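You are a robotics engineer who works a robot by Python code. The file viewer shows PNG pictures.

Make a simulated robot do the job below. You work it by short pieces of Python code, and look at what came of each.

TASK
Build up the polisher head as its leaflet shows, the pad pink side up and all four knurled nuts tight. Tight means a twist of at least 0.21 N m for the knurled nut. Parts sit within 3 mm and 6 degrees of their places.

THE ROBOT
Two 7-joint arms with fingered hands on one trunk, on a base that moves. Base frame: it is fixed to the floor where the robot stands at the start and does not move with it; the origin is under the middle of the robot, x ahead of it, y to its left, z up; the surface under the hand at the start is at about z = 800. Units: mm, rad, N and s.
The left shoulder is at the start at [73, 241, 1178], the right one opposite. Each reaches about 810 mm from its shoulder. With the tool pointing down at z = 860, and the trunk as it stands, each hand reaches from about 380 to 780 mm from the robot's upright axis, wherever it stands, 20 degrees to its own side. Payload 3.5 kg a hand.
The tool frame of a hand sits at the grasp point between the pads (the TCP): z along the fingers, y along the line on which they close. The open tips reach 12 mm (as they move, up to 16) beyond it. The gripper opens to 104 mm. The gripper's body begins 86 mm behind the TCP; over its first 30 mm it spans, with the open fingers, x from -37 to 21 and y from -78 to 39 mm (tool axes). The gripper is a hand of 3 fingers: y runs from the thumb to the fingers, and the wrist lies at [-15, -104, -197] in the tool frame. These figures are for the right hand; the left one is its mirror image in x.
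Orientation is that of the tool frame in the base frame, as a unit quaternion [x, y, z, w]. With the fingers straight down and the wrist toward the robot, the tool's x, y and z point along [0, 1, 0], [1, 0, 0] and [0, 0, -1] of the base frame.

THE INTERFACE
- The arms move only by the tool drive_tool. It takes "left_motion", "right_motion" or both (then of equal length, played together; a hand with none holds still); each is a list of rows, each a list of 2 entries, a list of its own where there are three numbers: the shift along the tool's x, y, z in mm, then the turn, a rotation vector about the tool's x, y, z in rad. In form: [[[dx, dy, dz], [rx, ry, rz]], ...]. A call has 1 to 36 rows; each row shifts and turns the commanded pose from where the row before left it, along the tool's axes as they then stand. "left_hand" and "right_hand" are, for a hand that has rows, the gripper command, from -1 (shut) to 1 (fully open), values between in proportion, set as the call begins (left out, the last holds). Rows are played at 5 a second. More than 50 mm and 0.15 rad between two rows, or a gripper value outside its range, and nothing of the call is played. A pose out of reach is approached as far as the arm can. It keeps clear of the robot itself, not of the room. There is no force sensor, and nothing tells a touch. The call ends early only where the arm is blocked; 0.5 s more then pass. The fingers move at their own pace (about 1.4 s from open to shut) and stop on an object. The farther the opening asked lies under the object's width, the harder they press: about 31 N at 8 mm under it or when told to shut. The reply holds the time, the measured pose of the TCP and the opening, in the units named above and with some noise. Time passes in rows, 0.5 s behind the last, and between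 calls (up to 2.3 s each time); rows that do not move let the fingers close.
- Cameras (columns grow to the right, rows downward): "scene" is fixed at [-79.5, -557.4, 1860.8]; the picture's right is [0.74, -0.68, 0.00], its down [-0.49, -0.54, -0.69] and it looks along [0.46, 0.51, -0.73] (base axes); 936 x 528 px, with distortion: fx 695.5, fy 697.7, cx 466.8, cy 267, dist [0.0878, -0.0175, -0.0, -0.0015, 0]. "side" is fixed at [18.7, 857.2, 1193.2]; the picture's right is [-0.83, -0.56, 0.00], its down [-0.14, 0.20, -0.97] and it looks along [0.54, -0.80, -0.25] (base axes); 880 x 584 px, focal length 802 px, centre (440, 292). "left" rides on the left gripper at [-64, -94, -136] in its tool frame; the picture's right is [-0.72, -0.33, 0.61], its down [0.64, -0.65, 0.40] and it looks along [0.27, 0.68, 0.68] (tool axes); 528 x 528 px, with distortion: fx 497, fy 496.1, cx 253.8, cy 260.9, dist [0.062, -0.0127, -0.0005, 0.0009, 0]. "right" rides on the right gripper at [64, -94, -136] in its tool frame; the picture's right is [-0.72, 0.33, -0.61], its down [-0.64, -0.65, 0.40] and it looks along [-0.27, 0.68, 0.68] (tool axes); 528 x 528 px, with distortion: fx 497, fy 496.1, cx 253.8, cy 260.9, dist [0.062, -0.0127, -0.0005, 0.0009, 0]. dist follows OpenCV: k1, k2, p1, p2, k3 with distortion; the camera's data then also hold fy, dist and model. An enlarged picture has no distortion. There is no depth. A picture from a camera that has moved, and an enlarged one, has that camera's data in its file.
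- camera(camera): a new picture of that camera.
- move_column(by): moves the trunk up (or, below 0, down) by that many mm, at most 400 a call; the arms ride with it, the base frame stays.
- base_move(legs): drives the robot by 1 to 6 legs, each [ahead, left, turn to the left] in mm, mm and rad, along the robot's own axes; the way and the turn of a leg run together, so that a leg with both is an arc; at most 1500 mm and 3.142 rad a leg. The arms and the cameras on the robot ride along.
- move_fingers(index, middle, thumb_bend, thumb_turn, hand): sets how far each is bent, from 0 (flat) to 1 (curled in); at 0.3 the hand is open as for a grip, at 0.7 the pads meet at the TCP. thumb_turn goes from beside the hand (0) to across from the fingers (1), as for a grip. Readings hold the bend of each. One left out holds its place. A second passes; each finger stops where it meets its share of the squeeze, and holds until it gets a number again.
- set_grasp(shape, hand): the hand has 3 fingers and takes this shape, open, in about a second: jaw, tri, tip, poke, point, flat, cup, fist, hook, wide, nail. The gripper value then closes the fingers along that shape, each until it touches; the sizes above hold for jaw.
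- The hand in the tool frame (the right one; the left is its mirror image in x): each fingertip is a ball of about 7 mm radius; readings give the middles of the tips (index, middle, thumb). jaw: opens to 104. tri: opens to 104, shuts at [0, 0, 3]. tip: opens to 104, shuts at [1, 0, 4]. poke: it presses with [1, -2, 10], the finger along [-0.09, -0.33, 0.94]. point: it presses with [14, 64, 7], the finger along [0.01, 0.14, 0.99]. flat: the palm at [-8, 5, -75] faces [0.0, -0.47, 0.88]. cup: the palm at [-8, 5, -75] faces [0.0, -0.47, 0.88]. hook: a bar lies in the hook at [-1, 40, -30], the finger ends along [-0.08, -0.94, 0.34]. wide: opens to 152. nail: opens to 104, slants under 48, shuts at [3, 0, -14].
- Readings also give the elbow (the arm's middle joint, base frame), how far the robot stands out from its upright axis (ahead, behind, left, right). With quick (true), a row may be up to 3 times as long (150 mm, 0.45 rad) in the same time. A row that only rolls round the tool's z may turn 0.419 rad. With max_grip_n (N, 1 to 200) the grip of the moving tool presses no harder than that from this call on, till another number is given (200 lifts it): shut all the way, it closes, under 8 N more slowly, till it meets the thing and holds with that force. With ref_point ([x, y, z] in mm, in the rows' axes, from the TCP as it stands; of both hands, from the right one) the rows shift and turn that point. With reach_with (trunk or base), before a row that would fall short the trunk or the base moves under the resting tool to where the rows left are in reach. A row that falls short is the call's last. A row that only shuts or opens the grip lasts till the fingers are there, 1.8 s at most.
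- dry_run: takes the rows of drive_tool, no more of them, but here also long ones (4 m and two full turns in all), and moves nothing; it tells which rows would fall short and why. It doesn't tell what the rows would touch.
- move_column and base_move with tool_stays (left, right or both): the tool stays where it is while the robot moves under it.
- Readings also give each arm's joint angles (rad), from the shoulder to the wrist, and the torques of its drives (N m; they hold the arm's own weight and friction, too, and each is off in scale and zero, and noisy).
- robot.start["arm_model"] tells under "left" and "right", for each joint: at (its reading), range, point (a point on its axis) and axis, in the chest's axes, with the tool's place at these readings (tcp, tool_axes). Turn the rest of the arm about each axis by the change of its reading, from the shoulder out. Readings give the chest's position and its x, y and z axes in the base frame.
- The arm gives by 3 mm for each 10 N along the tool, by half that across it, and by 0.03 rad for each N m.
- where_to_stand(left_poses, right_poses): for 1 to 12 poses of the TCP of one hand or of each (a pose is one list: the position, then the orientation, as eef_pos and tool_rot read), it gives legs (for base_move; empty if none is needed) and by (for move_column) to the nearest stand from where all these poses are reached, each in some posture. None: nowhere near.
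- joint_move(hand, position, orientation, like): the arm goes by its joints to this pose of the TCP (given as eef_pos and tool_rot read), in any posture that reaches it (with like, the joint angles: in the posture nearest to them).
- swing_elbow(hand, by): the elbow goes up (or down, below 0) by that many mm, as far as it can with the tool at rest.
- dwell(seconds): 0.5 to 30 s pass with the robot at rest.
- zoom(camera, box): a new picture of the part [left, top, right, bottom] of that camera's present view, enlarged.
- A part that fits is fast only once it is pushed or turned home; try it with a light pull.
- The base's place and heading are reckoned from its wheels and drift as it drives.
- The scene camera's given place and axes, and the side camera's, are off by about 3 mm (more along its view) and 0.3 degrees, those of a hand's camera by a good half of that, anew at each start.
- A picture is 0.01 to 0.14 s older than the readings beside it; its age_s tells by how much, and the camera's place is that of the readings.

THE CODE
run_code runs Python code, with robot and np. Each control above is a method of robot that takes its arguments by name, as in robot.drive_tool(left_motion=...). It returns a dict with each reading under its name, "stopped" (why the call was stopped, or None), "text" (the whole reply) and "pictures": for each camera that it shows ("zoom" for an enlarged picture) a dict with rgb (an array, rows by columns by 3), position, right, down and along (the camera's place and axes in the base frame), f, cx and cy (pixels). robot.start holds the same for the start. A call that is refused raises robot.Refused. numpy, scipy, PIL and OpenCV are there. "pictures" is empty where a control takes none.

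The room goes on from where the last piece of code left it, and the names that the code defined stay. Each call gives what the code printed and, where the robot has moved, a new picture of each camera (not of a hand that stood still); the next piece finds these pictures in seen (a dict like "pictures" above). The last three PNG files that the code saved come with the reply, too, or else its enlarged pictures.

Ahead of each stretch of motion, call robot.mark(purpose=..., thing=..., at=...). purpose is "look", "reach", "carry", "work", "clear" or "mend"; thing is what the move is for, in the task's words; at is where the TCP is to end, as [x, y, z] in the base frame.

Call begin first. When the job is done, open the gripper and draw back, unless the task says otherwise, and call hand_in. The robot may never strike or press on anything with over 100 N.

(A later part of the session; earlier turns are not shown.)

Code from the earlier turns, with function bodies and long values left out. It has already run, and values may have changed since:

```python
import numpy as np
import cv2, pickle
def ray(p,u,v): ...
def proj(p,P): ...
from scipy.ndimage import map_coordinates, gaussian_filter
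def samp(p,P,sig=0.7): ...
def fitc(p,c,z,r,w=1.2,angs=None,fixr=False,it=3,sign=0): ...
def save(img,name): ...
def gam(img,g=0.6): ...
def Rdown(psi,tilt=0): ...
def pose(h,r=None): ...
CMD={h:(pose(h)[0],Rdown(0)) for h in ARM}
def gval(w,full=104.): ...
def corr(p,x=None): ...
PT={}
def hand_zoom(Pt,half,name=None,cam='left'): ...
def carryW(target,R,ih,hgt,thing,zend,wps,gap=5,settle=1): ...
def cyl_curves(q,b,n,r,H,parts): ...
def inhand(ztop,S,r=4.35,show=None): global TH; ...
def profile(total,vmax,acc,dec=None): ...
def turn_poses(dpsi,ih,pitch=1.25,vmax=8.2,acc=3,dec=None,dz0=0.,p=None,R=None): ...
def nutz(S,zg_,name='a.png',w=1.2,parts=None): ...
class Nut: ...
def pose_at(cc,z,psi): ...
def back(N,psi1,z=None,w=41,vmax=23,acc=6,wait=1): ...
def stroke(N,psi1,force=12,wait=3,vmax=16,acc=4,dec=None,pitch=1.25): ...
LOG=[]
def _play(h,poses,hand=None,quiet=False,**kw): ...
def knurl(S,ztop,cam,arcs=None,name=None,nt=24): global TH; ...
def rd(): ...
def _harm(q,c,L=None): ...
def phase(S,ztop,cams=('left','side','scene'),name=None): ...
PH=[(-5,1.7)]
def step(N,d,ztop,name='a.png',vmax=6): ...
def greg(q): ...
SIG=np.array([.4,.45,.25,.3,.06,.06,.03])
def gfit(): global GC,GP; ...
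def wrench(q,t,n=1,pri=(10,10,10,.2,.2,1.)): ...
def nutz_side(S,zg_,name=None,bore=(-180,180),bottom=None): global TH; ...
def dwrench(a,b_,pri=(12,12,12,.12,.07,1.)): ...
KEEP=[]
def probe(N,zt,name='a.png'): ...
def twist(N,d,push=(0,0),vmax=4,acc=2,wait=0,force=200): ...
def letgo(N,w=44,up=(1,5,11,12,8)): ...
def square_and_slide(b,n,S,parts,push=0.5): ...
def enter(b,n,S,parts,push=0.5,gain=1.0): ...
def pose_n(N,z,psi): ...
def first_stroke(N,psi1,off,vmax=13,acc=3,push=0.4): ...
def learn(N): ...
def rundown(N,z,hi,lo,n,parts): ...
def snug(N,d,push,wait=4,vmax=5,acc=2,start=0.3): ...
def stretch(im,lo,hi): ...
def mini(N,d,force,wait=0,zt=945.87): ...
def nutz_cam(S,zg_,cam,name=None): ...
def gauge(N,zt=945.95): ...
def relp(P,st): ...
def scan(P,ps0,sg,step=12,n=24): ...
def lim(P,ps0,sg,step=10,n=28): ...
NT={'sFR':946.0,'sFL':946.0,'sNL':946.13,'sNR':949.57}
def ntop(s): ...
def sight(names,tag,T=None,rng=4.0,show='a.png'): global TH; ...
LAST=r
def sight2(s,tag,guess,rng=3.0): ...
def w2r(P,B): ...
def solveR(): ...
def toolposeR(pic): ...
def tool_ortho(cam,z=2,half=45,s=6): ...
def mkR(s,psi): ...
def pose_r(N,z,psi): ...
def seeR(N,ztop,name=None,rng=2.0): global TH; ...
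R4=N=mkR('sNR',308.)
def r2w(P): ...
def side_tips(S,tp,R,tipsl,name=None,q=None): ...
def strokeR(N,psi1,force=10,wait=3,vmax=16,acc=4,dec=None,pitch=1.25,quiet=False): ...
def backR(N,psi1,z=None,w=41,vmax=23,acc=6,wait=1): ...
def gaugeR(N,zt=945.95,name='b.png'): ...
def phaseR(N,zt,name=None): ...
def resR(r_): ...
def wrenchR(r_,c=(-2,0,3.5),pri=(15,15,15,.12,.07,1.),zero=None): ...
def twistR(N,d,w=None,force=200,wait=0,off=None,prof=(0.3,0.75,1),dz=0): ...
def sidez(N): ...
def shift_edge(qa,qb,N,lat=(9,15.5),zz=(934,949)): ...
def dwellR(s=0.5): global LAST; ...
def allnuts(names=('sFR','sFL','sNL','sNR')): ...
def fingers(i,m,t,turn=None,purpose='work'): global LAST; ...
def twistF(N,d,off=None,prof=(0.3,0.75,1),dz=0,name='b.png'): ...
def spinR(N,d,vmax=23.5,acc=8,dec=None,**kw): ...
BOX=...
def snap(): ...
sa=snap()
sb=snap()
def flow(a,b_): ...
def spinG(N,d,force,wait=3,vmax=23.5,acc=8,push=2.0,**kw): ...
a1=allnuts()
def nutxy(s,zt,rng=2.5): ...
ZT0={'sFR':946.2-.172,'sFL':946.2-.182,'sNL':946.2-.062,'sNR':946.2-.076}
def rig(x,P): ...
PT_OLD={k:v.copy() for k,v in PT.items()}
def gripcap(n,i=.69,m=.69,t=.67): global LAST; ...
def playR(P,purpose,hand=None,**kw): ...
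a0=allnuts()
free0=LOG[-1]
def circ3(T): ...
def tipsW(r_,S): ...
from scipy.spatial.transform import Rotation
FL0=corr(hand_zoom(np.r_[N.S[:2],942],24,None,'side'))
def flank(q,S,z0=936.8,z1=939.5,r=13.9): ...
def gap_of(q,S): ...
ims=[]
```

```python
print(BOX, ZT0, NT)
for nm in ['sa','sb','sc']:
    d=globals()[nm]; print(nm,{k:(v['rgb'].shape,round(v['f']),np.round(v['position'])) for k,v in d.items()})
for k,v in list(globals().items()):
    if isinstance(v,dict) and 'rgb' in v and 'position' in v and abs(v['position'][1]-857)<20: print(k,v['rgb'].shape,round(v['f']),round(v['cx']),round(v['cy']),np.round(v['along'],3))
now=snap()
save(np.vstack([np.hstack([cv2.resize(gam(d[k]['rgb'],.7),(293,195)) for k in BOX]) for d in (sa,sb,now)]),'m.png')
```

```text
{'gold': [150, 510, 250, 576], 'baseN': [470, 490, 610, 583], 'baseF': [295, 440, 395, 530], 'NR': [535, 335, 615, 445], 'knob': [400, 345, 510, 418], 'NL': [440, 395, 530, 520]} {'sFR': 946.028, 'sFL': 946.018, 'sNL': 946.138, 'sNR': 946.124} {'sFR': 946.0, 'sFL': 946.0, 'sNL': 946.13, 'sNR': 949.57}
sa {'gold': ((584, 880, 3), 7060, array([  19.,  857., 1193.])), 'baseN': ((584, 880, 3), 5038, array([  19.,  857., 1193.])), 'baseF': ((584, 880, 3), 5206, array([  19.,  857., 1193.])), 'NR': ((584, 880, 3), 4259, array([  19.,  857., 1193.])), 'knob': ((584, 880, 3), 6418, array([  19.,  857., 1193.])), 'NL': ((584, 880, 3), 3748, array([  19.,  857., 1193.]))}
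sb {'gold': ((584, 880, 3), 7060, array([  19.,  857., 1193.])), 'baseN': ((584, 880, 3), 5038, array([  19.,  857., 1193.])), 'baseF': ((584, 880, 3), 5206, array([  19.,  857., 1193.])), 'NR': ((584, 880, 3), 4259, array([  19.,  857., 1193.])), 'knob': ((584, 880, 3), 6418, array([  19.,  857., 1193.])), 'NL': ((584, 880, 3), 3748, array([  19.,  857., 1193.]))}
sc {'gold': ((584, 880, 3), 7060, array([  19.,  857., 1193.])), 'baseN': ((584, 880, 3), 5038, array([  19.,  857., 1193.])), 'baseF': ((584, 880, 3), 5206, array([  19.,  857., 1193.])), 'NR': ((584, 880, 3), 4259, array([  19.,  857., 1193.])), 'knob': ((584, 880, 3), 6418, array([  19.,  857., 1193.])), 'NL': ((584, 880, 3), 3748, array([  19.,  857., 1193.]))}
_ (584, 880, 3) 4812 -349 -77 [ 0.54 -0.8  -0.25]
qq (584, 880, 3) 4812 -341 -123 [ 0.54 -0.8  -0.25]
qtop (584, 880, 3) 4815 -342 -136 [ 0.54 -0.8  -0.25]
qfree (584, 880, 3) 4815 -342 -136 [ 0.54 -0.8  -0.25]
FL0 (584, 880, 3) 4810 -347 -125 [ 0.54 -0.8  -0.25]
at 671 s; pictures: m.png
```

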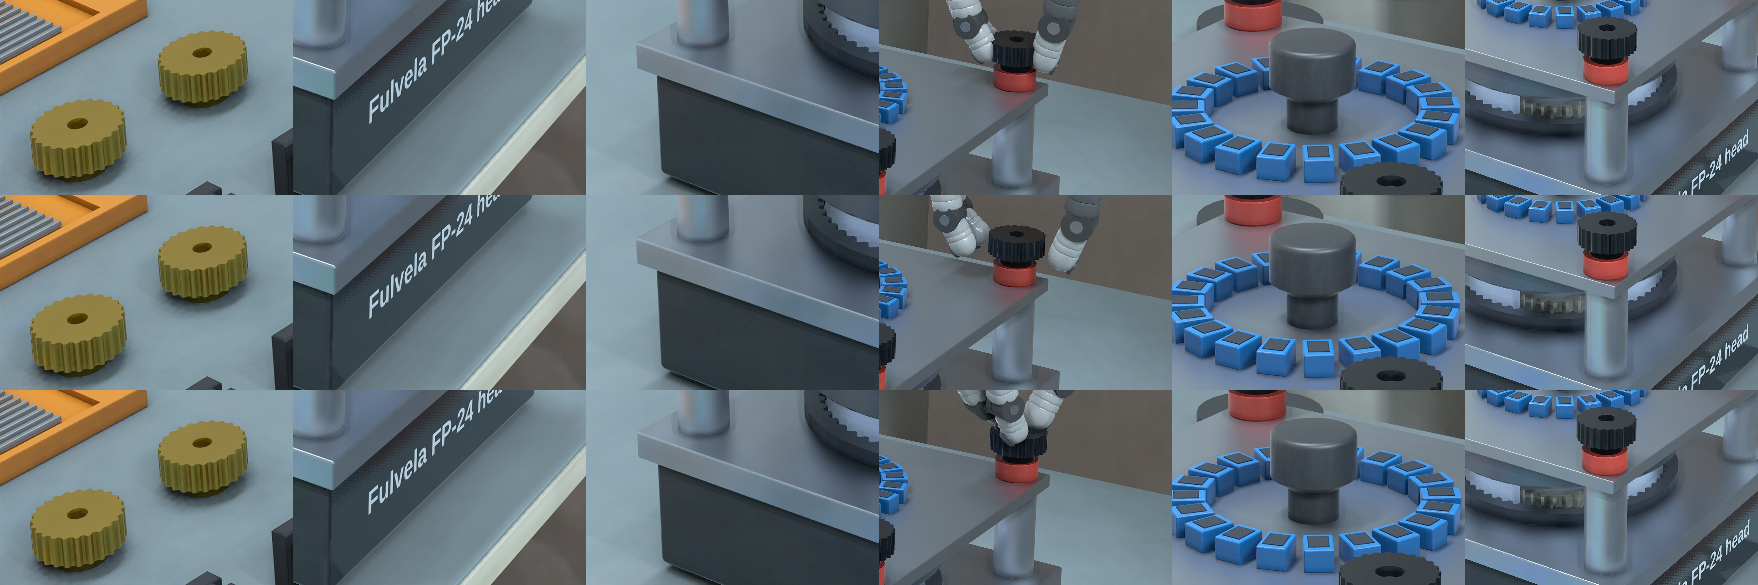

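```python
def corners(n=3):
    out={}
    for s in ('sFR','sFL','sNL','sNR'):
        qs_=[hand_zoom(np.r_[PT[s][:2],928],30,None,'side') for _ in range(n)]; q=corr(qs_[0]); q['rgb']=np.mean([x['rgb'].astype('f4') for x in qs_],0); out[s]=q
    return out
CT=corners()
def avgread(n=12):
    rs=[robot.camera(camera='right') for _ in range(n)]
    r=dict(rs[-1])
    for k in ('right_joint torques','right_joint angles','right_eef_pos','right_fingertips','right_bend'):
        if k in r: r[k]=np.mean([x[k] for x in rs],0); print(k,np.round(r[k],3).tolist(),'sd',np.std([x[k] for x in rs],0).round(3).tolist())
    return r
ra=avgread(); print(ra.keys())
if 'right_joint torques' in ra: wrenchR(ra,zero=resR(free0)); wrenchR(ra)
print(SIG)
```

```text
dict_keys(['stopped', 'text', 'taken', 'pictures'])
[0.4  0.45 0.25 0.3  0.06 0.06 0.03]
at 671 s; pictures: 2728_zoom.png, 2730_zoom.png, 2732_zoom.png
```

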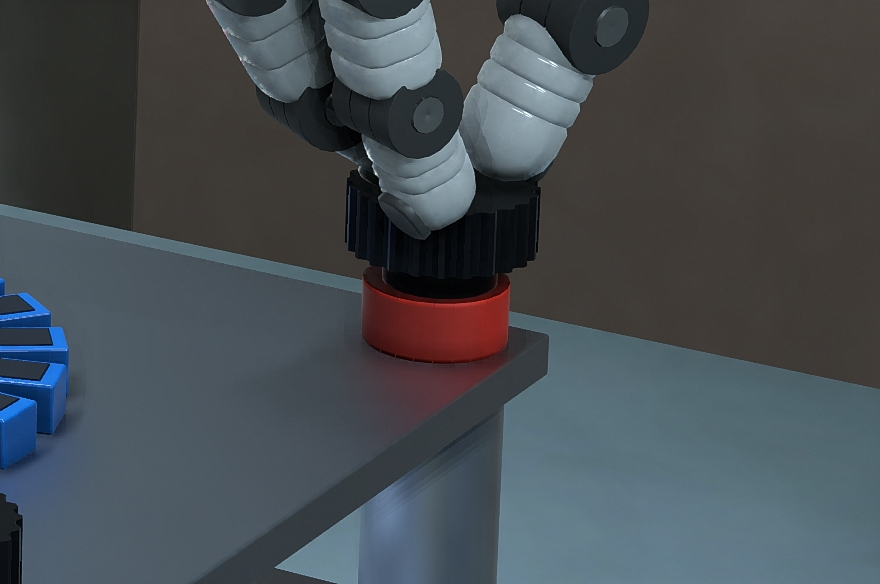

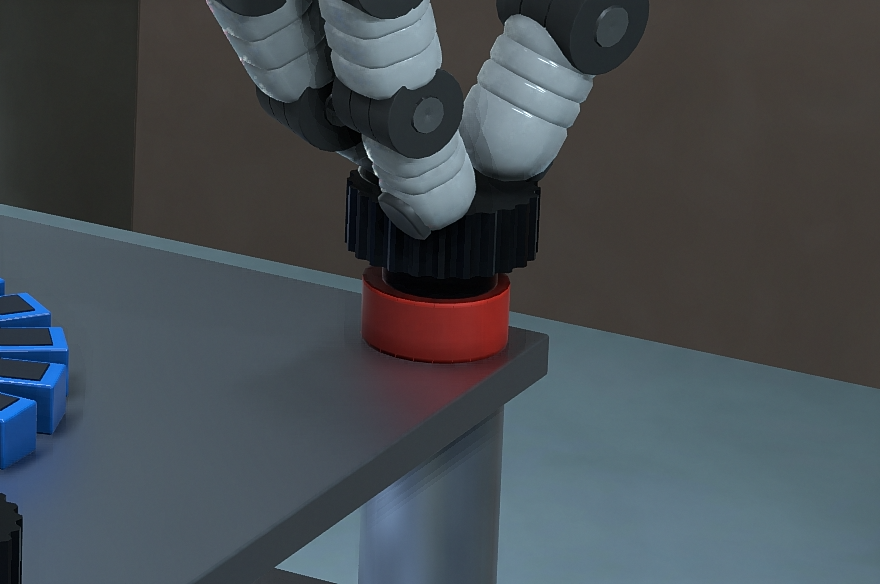

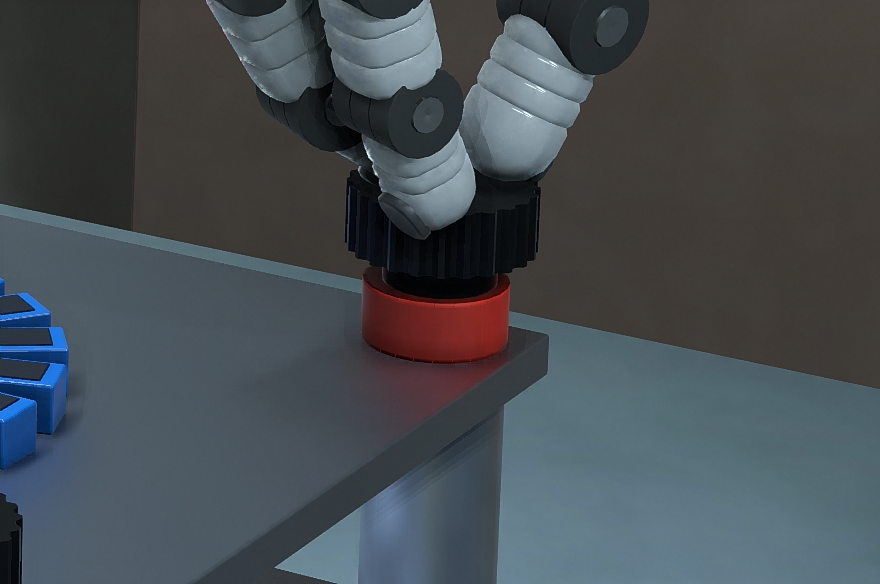

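```python
P=[pose_r(N,N.z+dz,N.psi) for dz in (5,11,16)]; playR(P,'work',quiet=True); N.z+=16
print(LAST['clock'],LAST['right_fingertips'],pose('right')[0]); a2=allnuts()
CR=corners()
```

```text
671.8 [[4.8, 5.8, 3.2], [-11.0, 5.0, 3.0], [-2.3, -15.5, 4.3]] [311.8 199.4 964.2]
671.8 {'sFR': (np.float64(-0.179), (1.7, 0.17)), 'sFL': (np.float64(-0.185), (1.8, 0.177)), 'sNL': (np.float64(-0.068), (10.3, 0.18)), 'sNR': (np.float64(-0.089), (2.1, 0.134))}
at 672 s; pictures: scene, right, side, 2782_zoom.png, 2784_zoom.png, 2786_zoom.png
```

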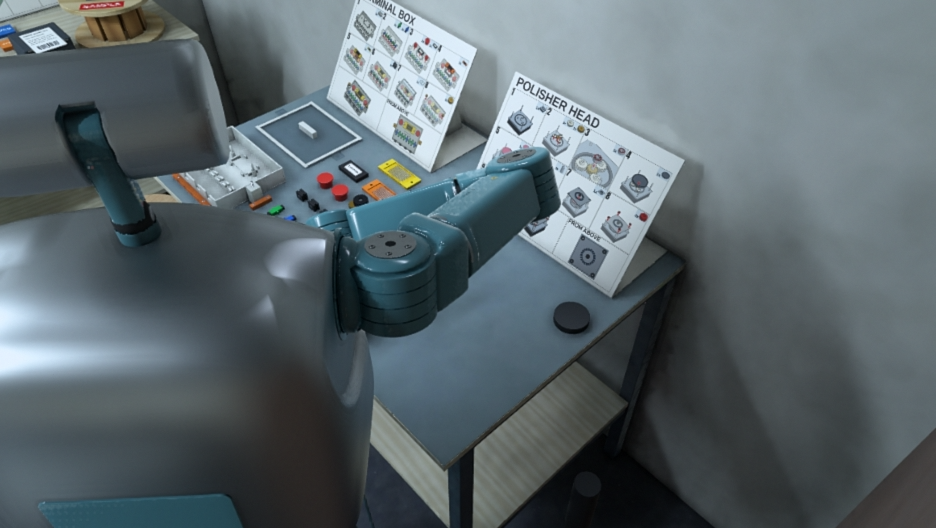

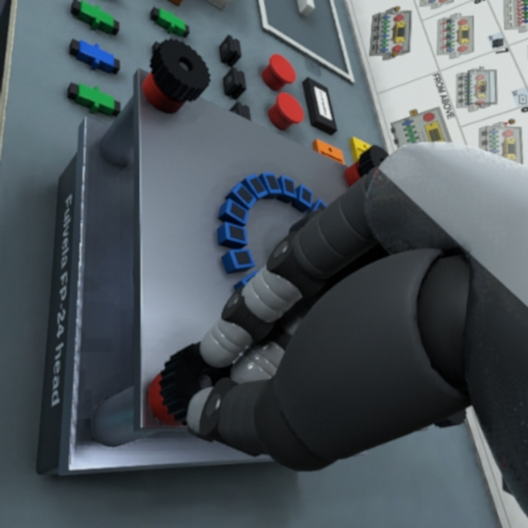

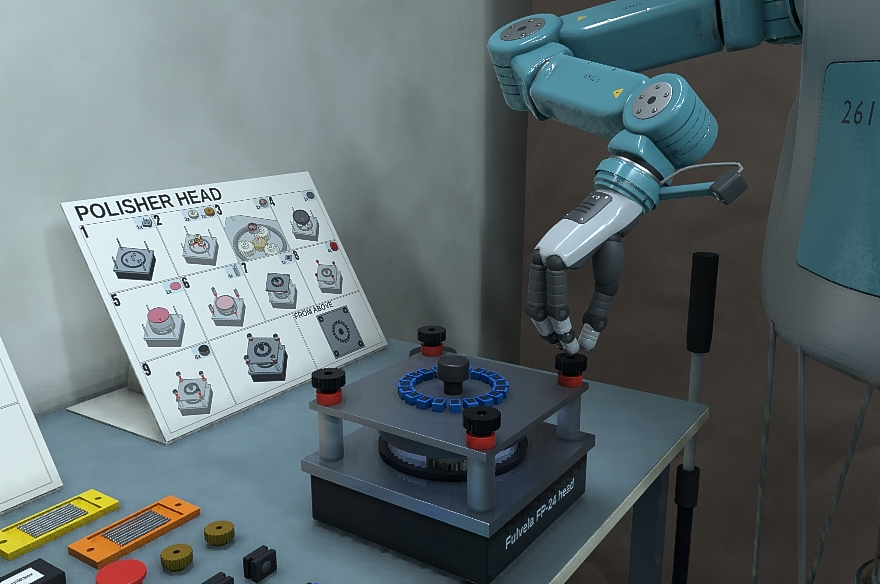

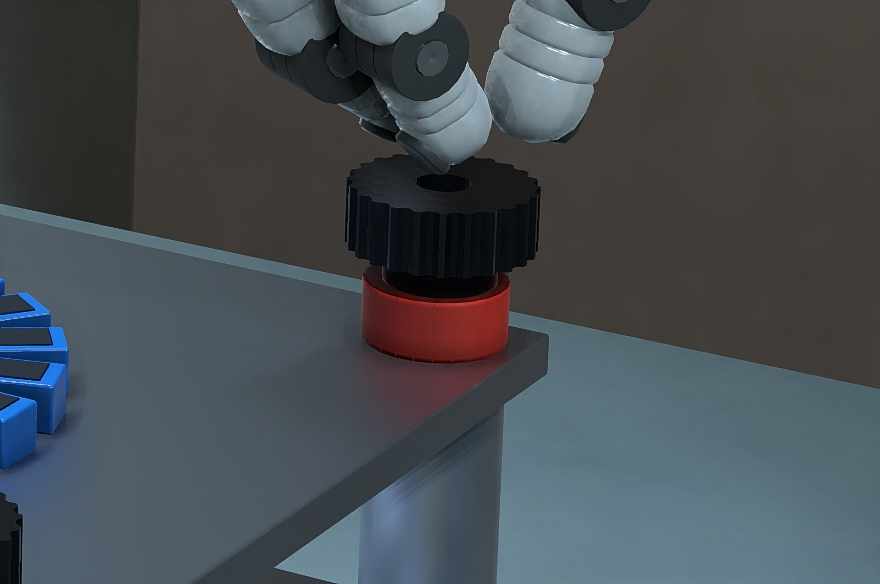

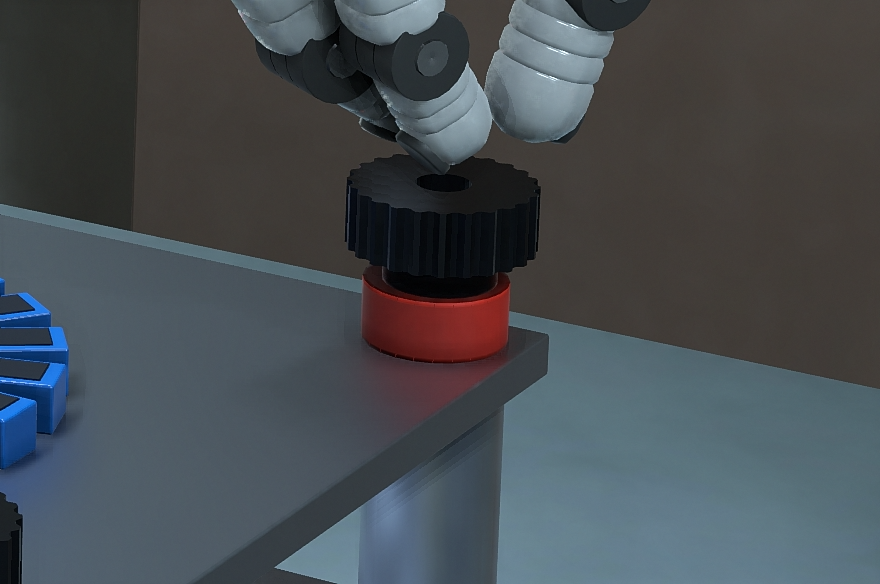

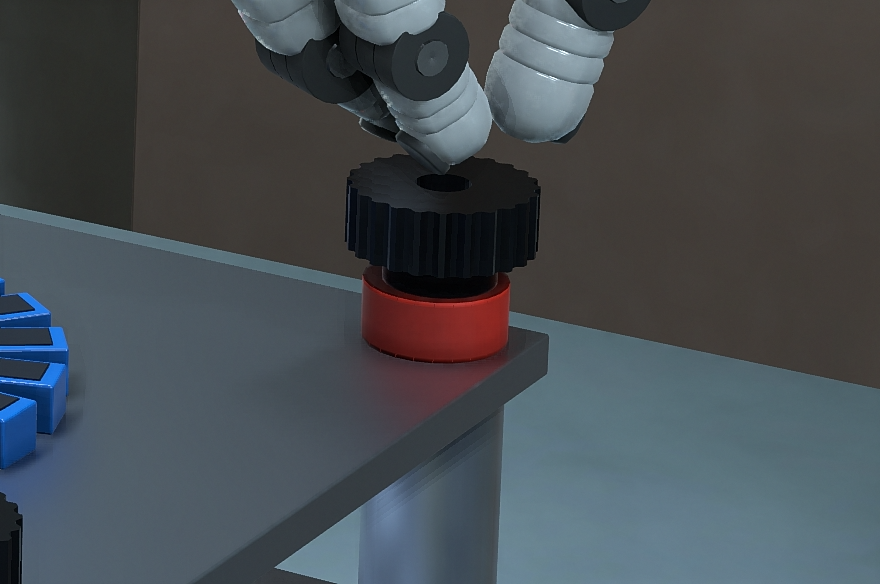

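```python
def vshift(qa,qb,P):
    a=np.log(samp(qa,P)+4); ds=np.arange(-.4,.401,.005); e=[]
    for d in ds:
        x=np.log(samp(qb,P+[0,0,d])+4)-a; e.append(np.mean((x-x.mean((0,1)))**2))
    return round(float(ds[np.argmin(e)]),3)
def arc(q,S,r,z,dz=1.0,a=50):
    a0=np.arctan2(*(q['position'][:2]-S[:2])[::-1]); th=a0+np.radians(np.arange(-a,a+.01,.5)); zz=z+np.arange(-dz,dz+.01,.05)
    return np.stack([S[0]+r*np.cos(th)[None]+0*zz[:,None],S[1]+r*np.sin(th)[None]+0*zz[:,None],zz[:,None]+0*th[None]],-1)
for s in CT:
    S=PT[s]; o={}
    for nm,(r_,z_,dz) in {'nutbot':(14,936.1,1.2),'boss/collar':(9,930.2,.5),'coltop':(11,930.2,.6),'colbot':(11,920.2,1.)}.items():
        o[nm]=vshift(CT[s],CR[s],arc(CT[s],S,r_,z_,dz))
    print(s,o)
ims=[]
for s in CT:
    v,w=flow(CT[s],CR[s]); ppm=CT[s]['f']/np.linalg.norm(PT[s]-CT[s]['position']); v=v/ppm
    col=cv2.applyColorMap(np.clip(128+v/0.12*127,0,255).astype('u1'),cv2.COLORMAP_JET)[...,::-1]; al=np.clip(w/3e-4,0,1)[...,None]
    ims.append((col*al+gam(CR[s]['rgb'].astype('u1'),.6)*(1-al)*.6).astype('u1')[80:520,240:640])
save(np.hstack(ims),'m.png')
```

```text
sFR {'nutbot': 0.095, 'boss/collar': 0.105, 'coltop': 0.1, 'colbot': 0.055}
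sFL {'nutbot': 0.07, 'boss/collar': 0.085, 'coltop': 0.085, 'colbot': 0.05}
sNL {'nutbot': 0.06, 'boss/collar': 0.065, 'coltop': 0.065, 'colbot': 0.035}
sNR {'nutbot': 0.125, 'boss/collar': 0.09, 'coltop': 0.07, 'colbot': 0.045}
at 672 s; pictures: m.png
```

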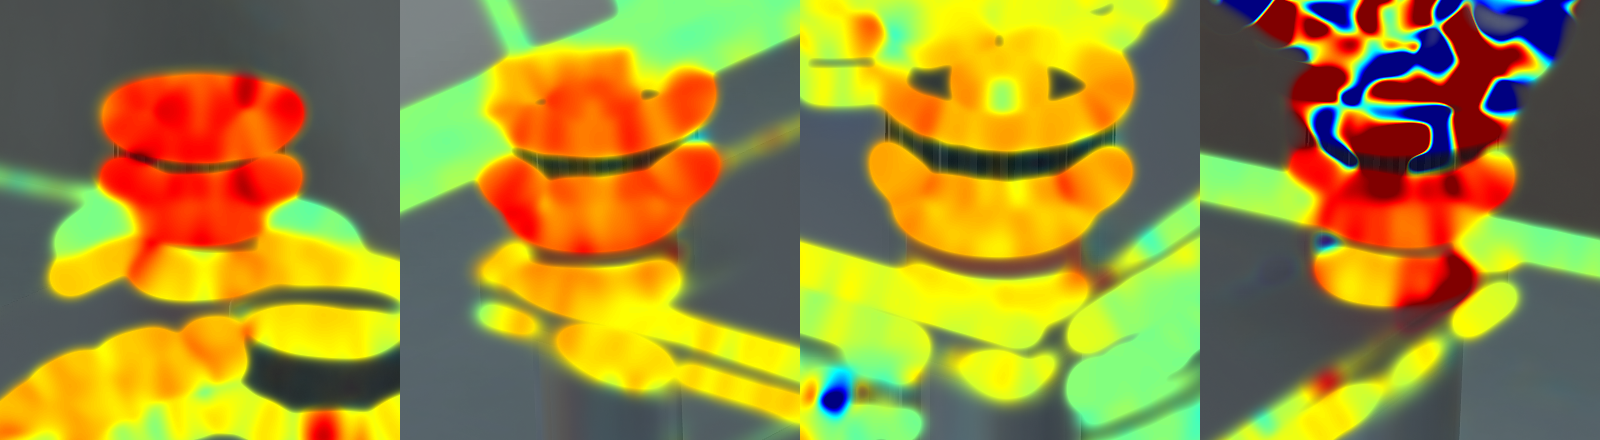

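```python
N.off=np.array([-2.3,-1.0]); p0,R0=CMD['right']
a=pose_r(N,965,54)
P=[(p0+(a[0]-p0)*.5,Rdown(56)),a,a,pose_r(N,961,54),pose_r(N,954,54),pose_r(N,947,54),pose_r(N,943.5,54),pose_r(N,942.8,54)]
playR(P,'reach',hand=gval(40),max_grip_n=200,quiet=True); N.psi=54; N.z=942.8
free1=LAST; print(LAST['clock'],LAST['right_fingertips'],pose('right')[0]); allnuts(); seeR(N,946.1,rng=3); wrenchR(LAST); hand_zoom(np.r_[N.S[:2],942],24,'b.png','side');
```

```text
673.6 [[5.8, 26.9, 3.7], [-11.6, 27.2, 4.0], [0.0, -27.6, 3.4]] [313.1 201.3 942.9]
673.6 {'sFR': (np.float64(-0.179), (1.7, 0.169)), 'sFL': (np.float64(-0.184), (1.9, 0.173)), 'sNL': (np.float64(-0.071), (10.3, 0.183)), 'sNR': (np.float64(-0.079), (2.3, 0.152))}
nut seen at [-0.03  0.02] res 0.08 in hand [-3.45 -1.43 -4.  ] tcp err [ 0.96  0.33 -3.13]
   on the nut: F [ 0.3 -1.2 -1. ] M [-0.1   0.   -0.02] +- 0.06 res [ 0.66 -0.19  0.31 -0.55  0.14  0.03 -0.  ]
at 674 s; pictures: scene, right, side, b.png
```

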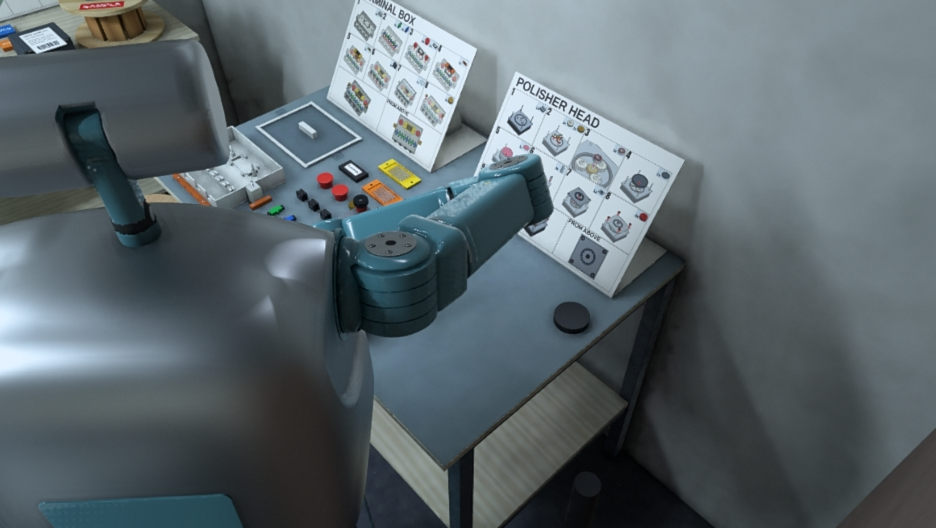

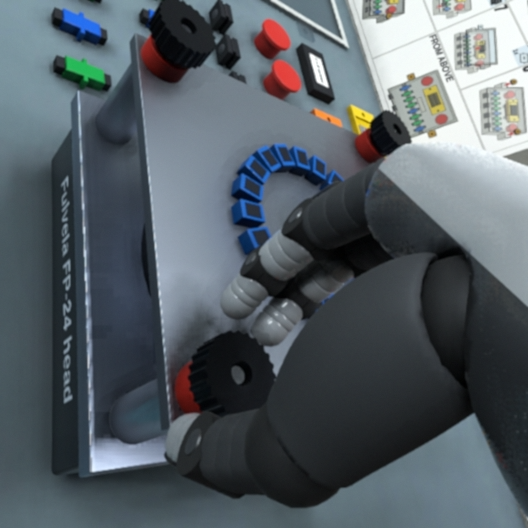

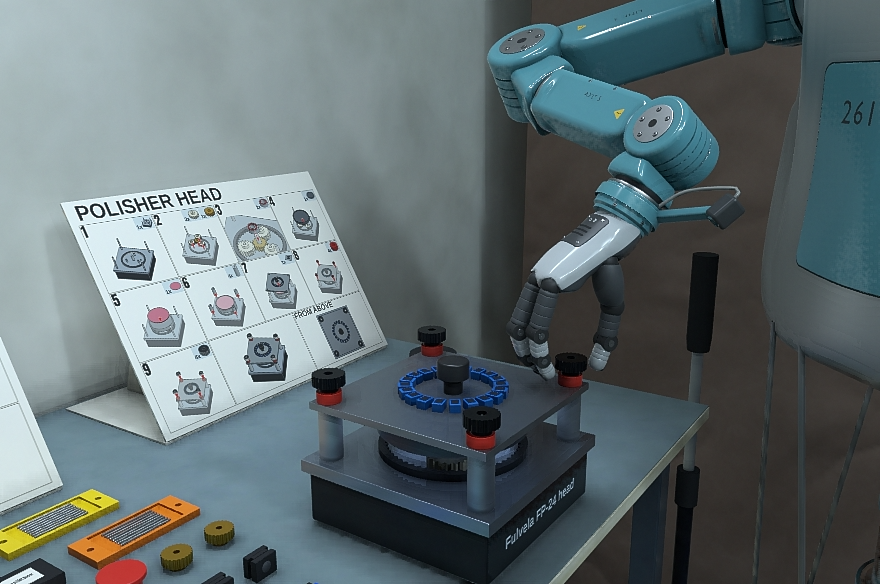

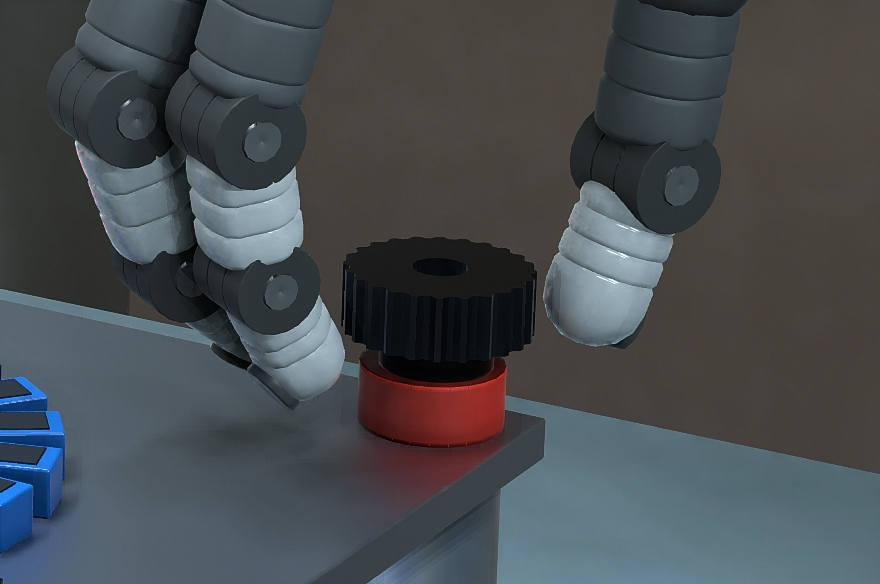

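```python
def look_grip(tag=''):
    w=wrenchR(LAST,zero=resR(free1))
    q=corr(hand_zoom(np.r_[N.S[:2],942],24,None,'side')); save(gam(q['rgb'],.7),'b.png')
    print(tag,'flank phase',round((flank(q,N.S)[0]-FLOFF)%15,1),flank(q,N.S)[1],'circle',circ3(LAST['right_fingertips']),'tq',LAST['right_joint torques'])
    print('   ',{s:v for s,v in allnuts((N.name,'sFL')).items()} and ''); seeR(N,946.0,rng=3)
    save(gam(hand_zoom(np.r_[N.Sr,942],34,None,'right')['rgb'],.6),'c.png')
q=corr(hand_zoom(np.r_[N.S[:2],942],24,None,'side')); FLOFF=flank(q,N.S)[0]-2.3; print(FLOFF)
fingers(.648,.652,.635); look_grip()
```

```text
5.4
674.9 [0.64, 0.65, 0.61, 1.0] [[6.0, 15.1, 4.0], [-12.4, 14.6, 4.4], [1.0, -20.4, 2.8]] w 19.6 err [ 1.9  0.3 -3.9]
   on the nut: F [-1.  -0.2 -2.7] M [-0.03 -0.01  0.12] +- 0.06 res [ 0.51  0.43 -0.11 -0.06  0.03  0.04  0.  ]
 flank phase 3.4 0.12 circle (array([-2.7, -1.8]), 19.0) tq [7.56, 0.65, 6.64, 4.26, -1.24, -0.34, 0.12]
674.9 {'sNR': (np.float64(-0.195), (2.7, 0.092)), 'sFL': (np.float64(-0.272), (1.9, 0.17))}
    
nut seen at [ 0.48 -0.22] res 0.08 in hand [-4.25 -0.56 -3.89] tcp err [ 0.32 -0.14 -3.11]
at 675 s; pictures: scene, right, side, b.png, c.png
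```

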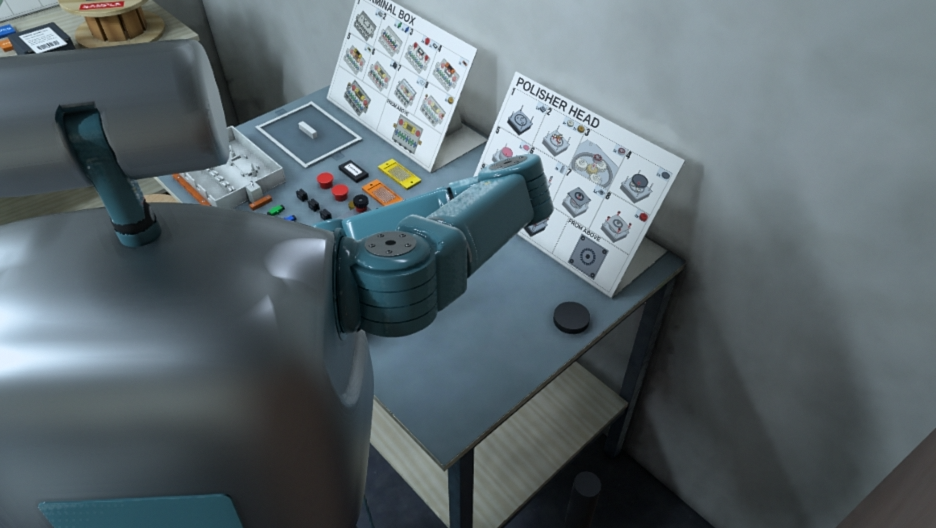

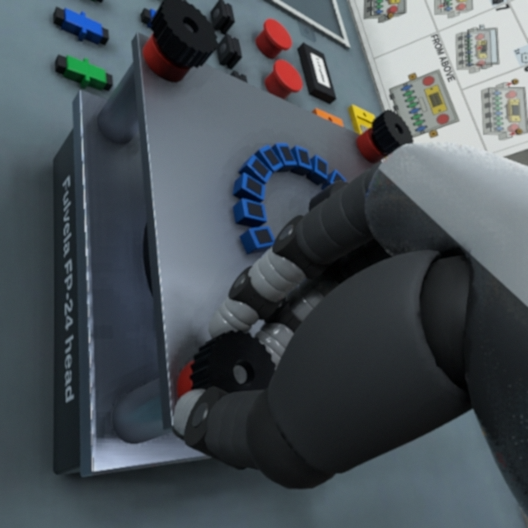

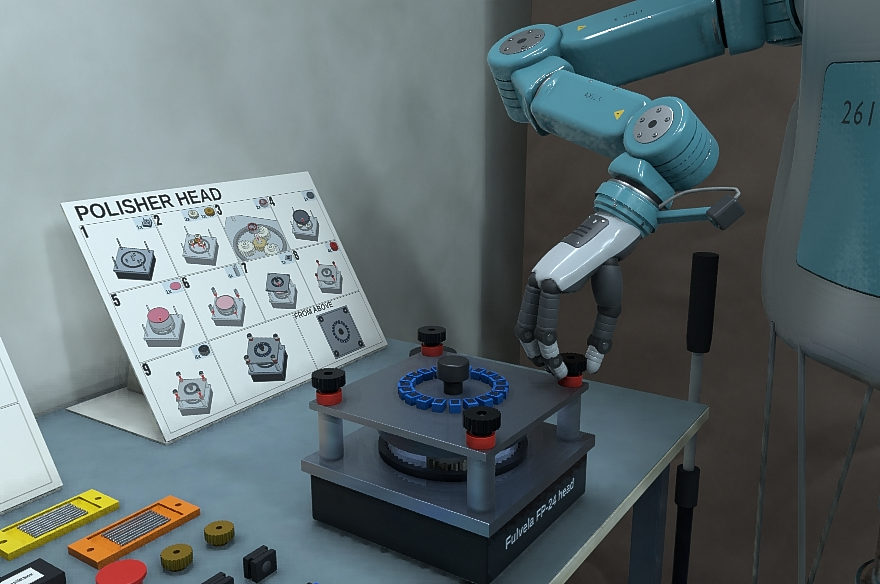

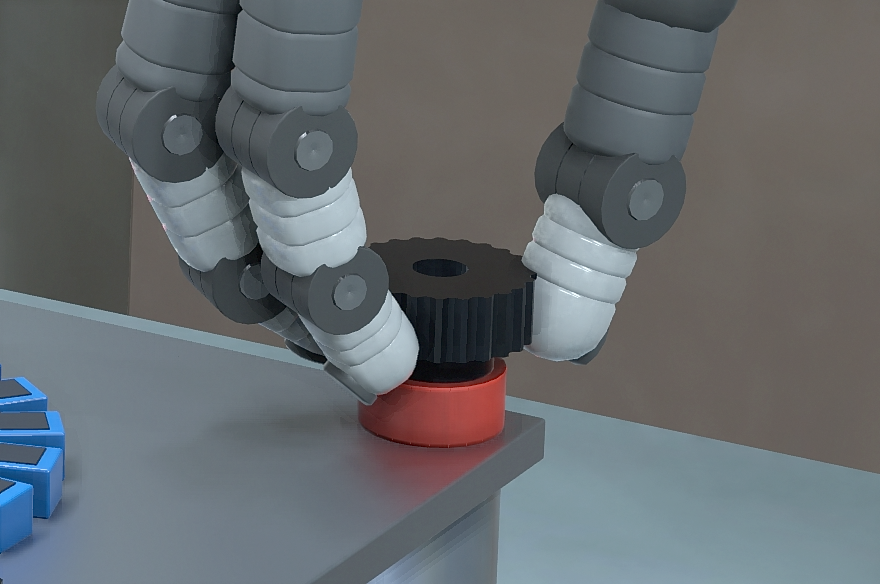

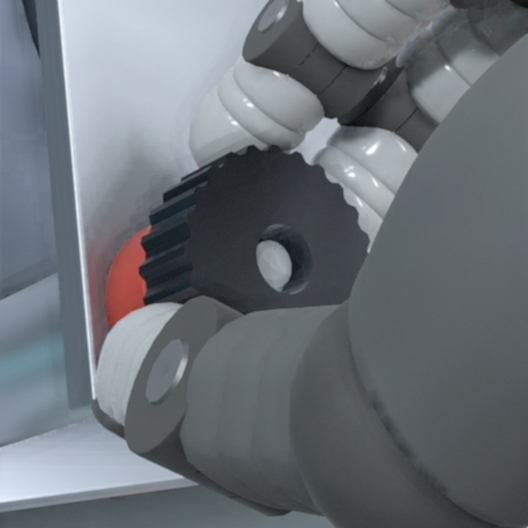

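```python
def tw(d,off=None,dz=0,prof=(0.5,1)):
    o0=N.off.copy(); o1=o0 if off is None else np.array(off,float); P=[]
    for t in prof: N.off=o0+(o1-o0)*t; P.append(pose_r(N,N.z+dz*t,N.psi-d*t))
    playR(P,'work',quiet=True); N.psi-=d; N.turned+=d; N.z+=dz
    print(LAST['clock'],'psi',N.psi,LAST['right_bend'],LAST['right_fingertips'],'w',LAST['right_gripper_width']); look_grip()
tw(4)
```

```text
675.6 psi 50 [0.65, 0.65, 0.61, 1.0] [[6.4, 14.1, 3.7], [-12.4, 14.6, 4.4], [-0.2, -19.8, 2.8]] w 19.5
   on the nut: F [-1.5 -1.5 -2.5] M [-0.03 -0.    0.14] +- 0.06 res [ 0.31  0.14  0.02 -0.11  0.04  0.02 -0.  ]
 flank phase 1.7 0.102 circle (array([-3.4, -1.6]), 18.5) tq [7.19, 0.99, 6.0, 4.63, -0.92, -0.39, 0.11]
675.6 {'sNR': (np.float64(-0.2), (2.0, 0.095)), 'sFL': (np.float64(-0.272), (1.9, 0.172))}
    
nut seen at [ 1.99 -0.2 ] res 0.05 in hand [-4.35 -0.62 -4.38] tcp err [ 1.87  0.12 -3.59]
at 676 s; pictures: scene, right, side, b.png, c.png
```

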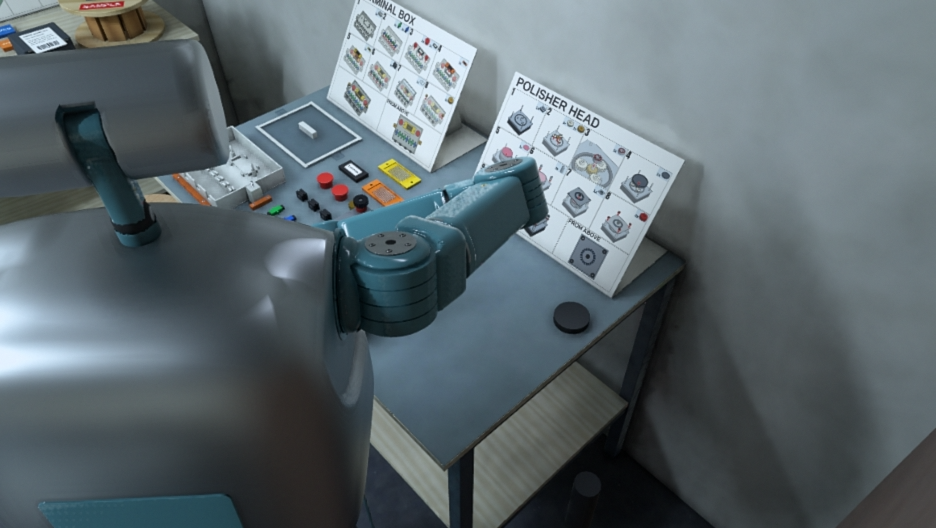

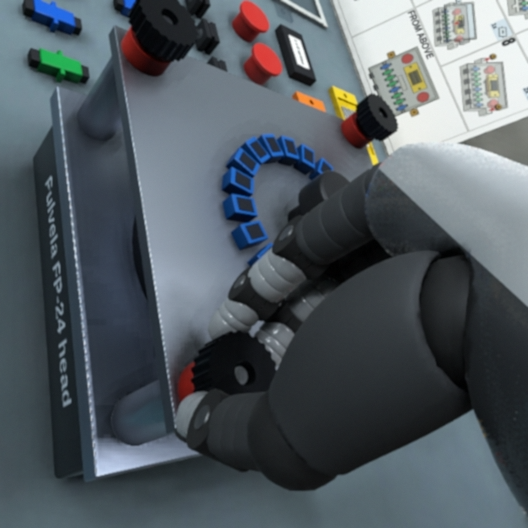

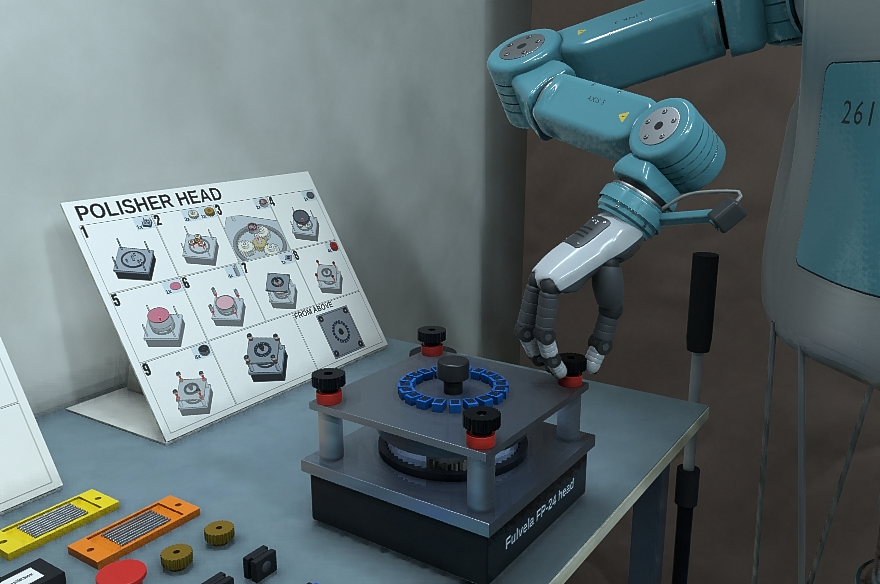

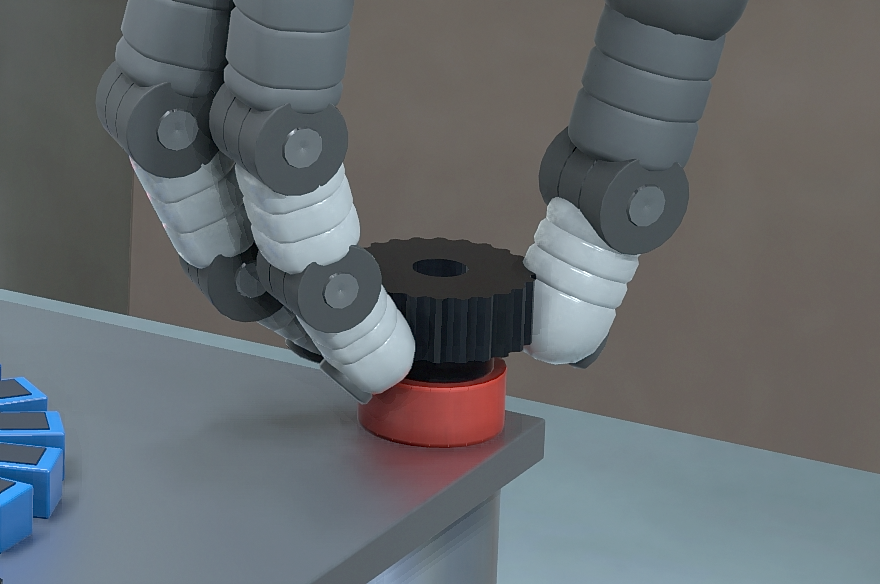

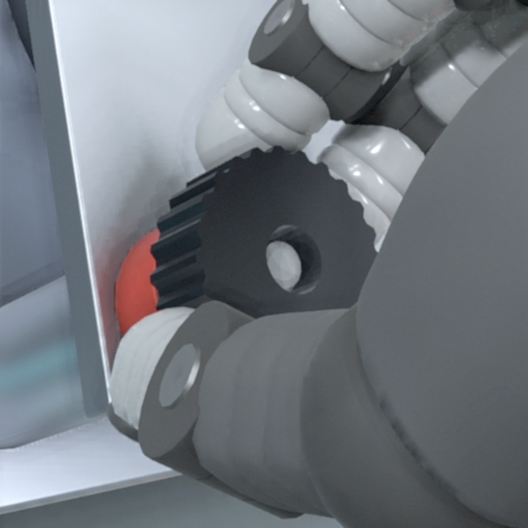

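```python
tw(4)
```

```text
676.3 psi 46 [0.65, 0.64, 0.61, 1.0] [[6.4, 14.1, 3.7], [-12.8, 14.9, 3.6], [-0.2, -19.8, 2.8]] w 19.5
   on the nut: F [-3.6 -1.9 -3.6] M [ 0.07 -0.01  0.18] +- 0.06 res [-0.27  0.18 -0.36  0.41 -0.1  -0.01  0.  ]
 flank phase 13.7 0.064 circle (array([-3.9, -1.5]), 18.7) tq [7.82, 1.66, 6.12, 4.02, -0.55, -0.81, 0.06]
676.3 {'sNR': (np.float64(-0.2), (1.5, 0.091)), 'sFL': (np.float64(-0.279), (1.9, 0.171))}
    
nut seen at [1.11 0.39] res 0.06 in hand [-4.85 -0.57 -3.6 ] tcp err [ 0.66  1.15 -2.8 ]
at 676 s; pictures: scene, right, side, b.png, c.png
```

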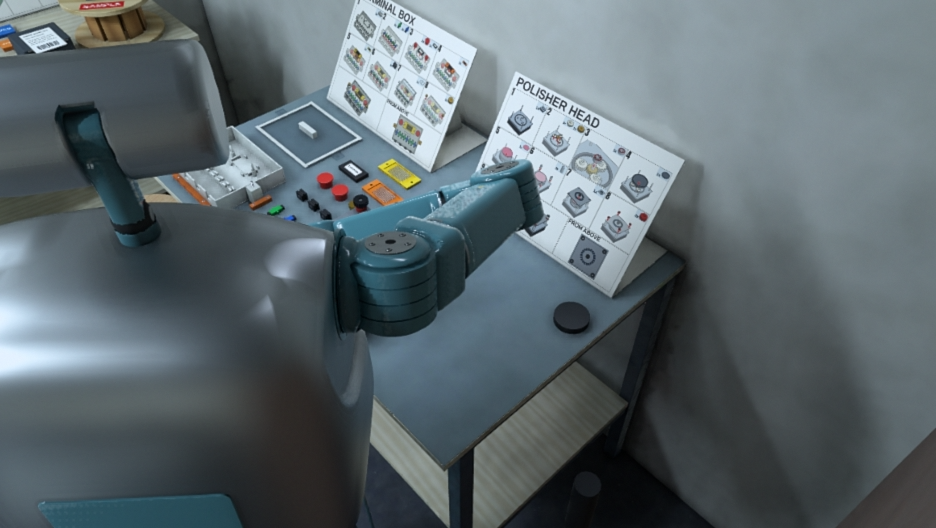

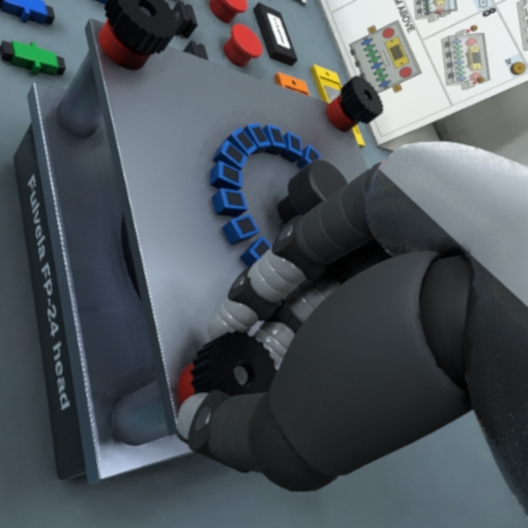

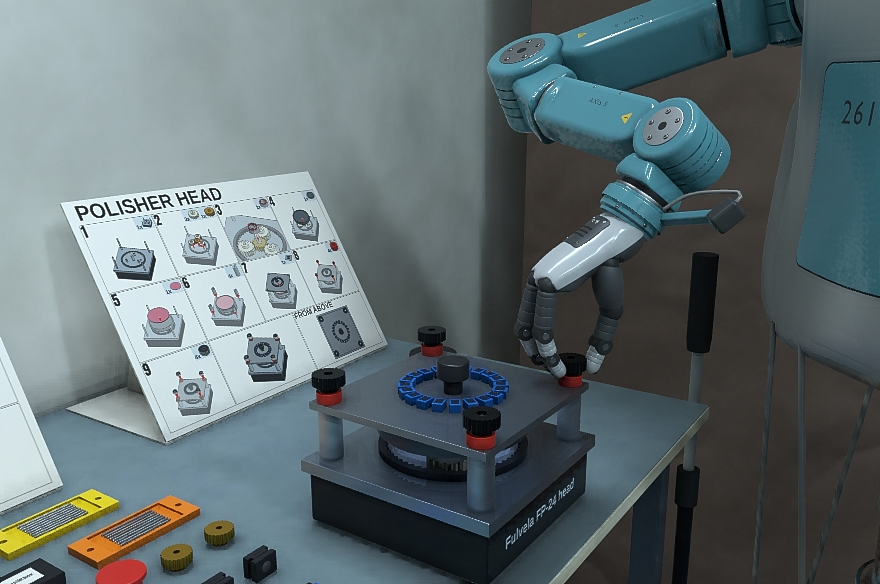

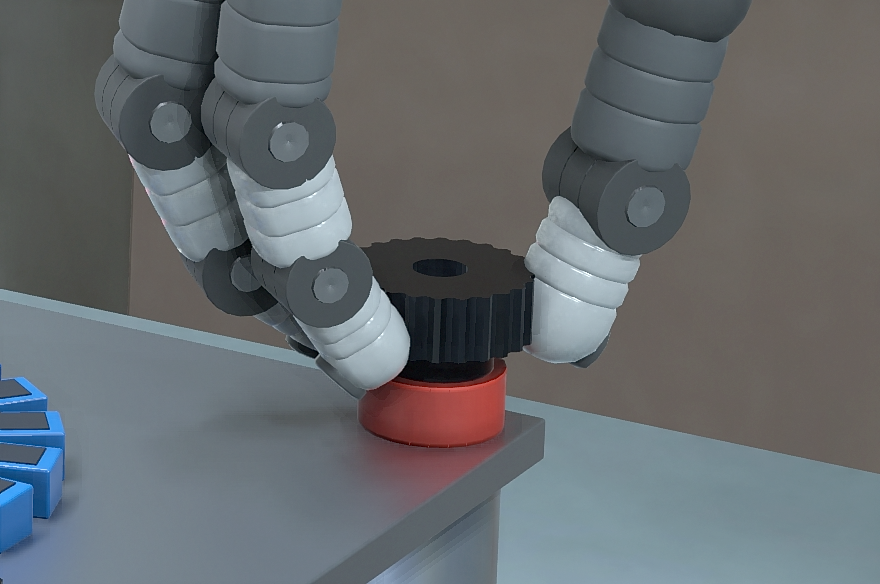

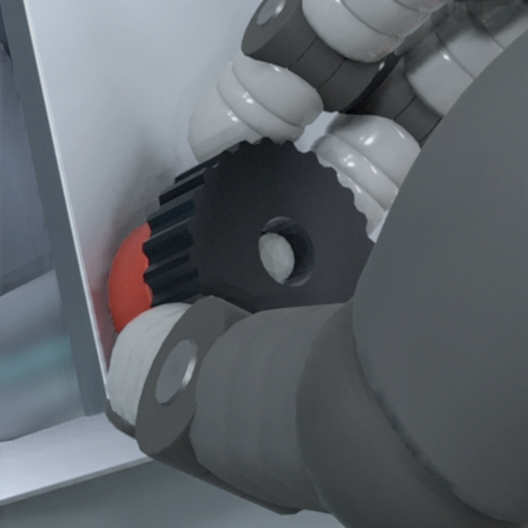

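```python
print(free1['right_joint torques']); tw(4,off=(-3.3,-1.0))
```

```text
[7.24, 0.68, 5.94, 4.13, -1.01, 0.03, 0.05]
677.1 psi 42 [0.64, 0.61, 0.66, 1.0] [[6.4, 15.0, 3.8], [-9.6, 16.7, 5.8], [-1.2, -19.1, 3.7]] w 19.8
   on the nut: F [-1.8  0.4  3.5] M [ 0.03 -0.01 -0.04] +- 0.06 res [-0.4   0.4  -0.01  0.28 -0.06 -0.    0.  ]
 flank phase 3.1 0.099 circle (array([-3.4, -0.7]), 18.5) tq [6.65, 1.06, 4.62, 3.15, -0.46, -0.33, -0.08]
677.1 {'sNR': (np.float64(-0.154), (1.8, 0.078)), 'sFL': (np.float64(-0.273), (2.7, 0.172))}
    
nut seen at [-0.22 -0.31] res 0.06 in hand [-4.51 -0.61 -4.63] tcp err [ 0.41 -0.37 -3.89]
at 678 s; pictures: scene, right, side, b.png, c.png
```

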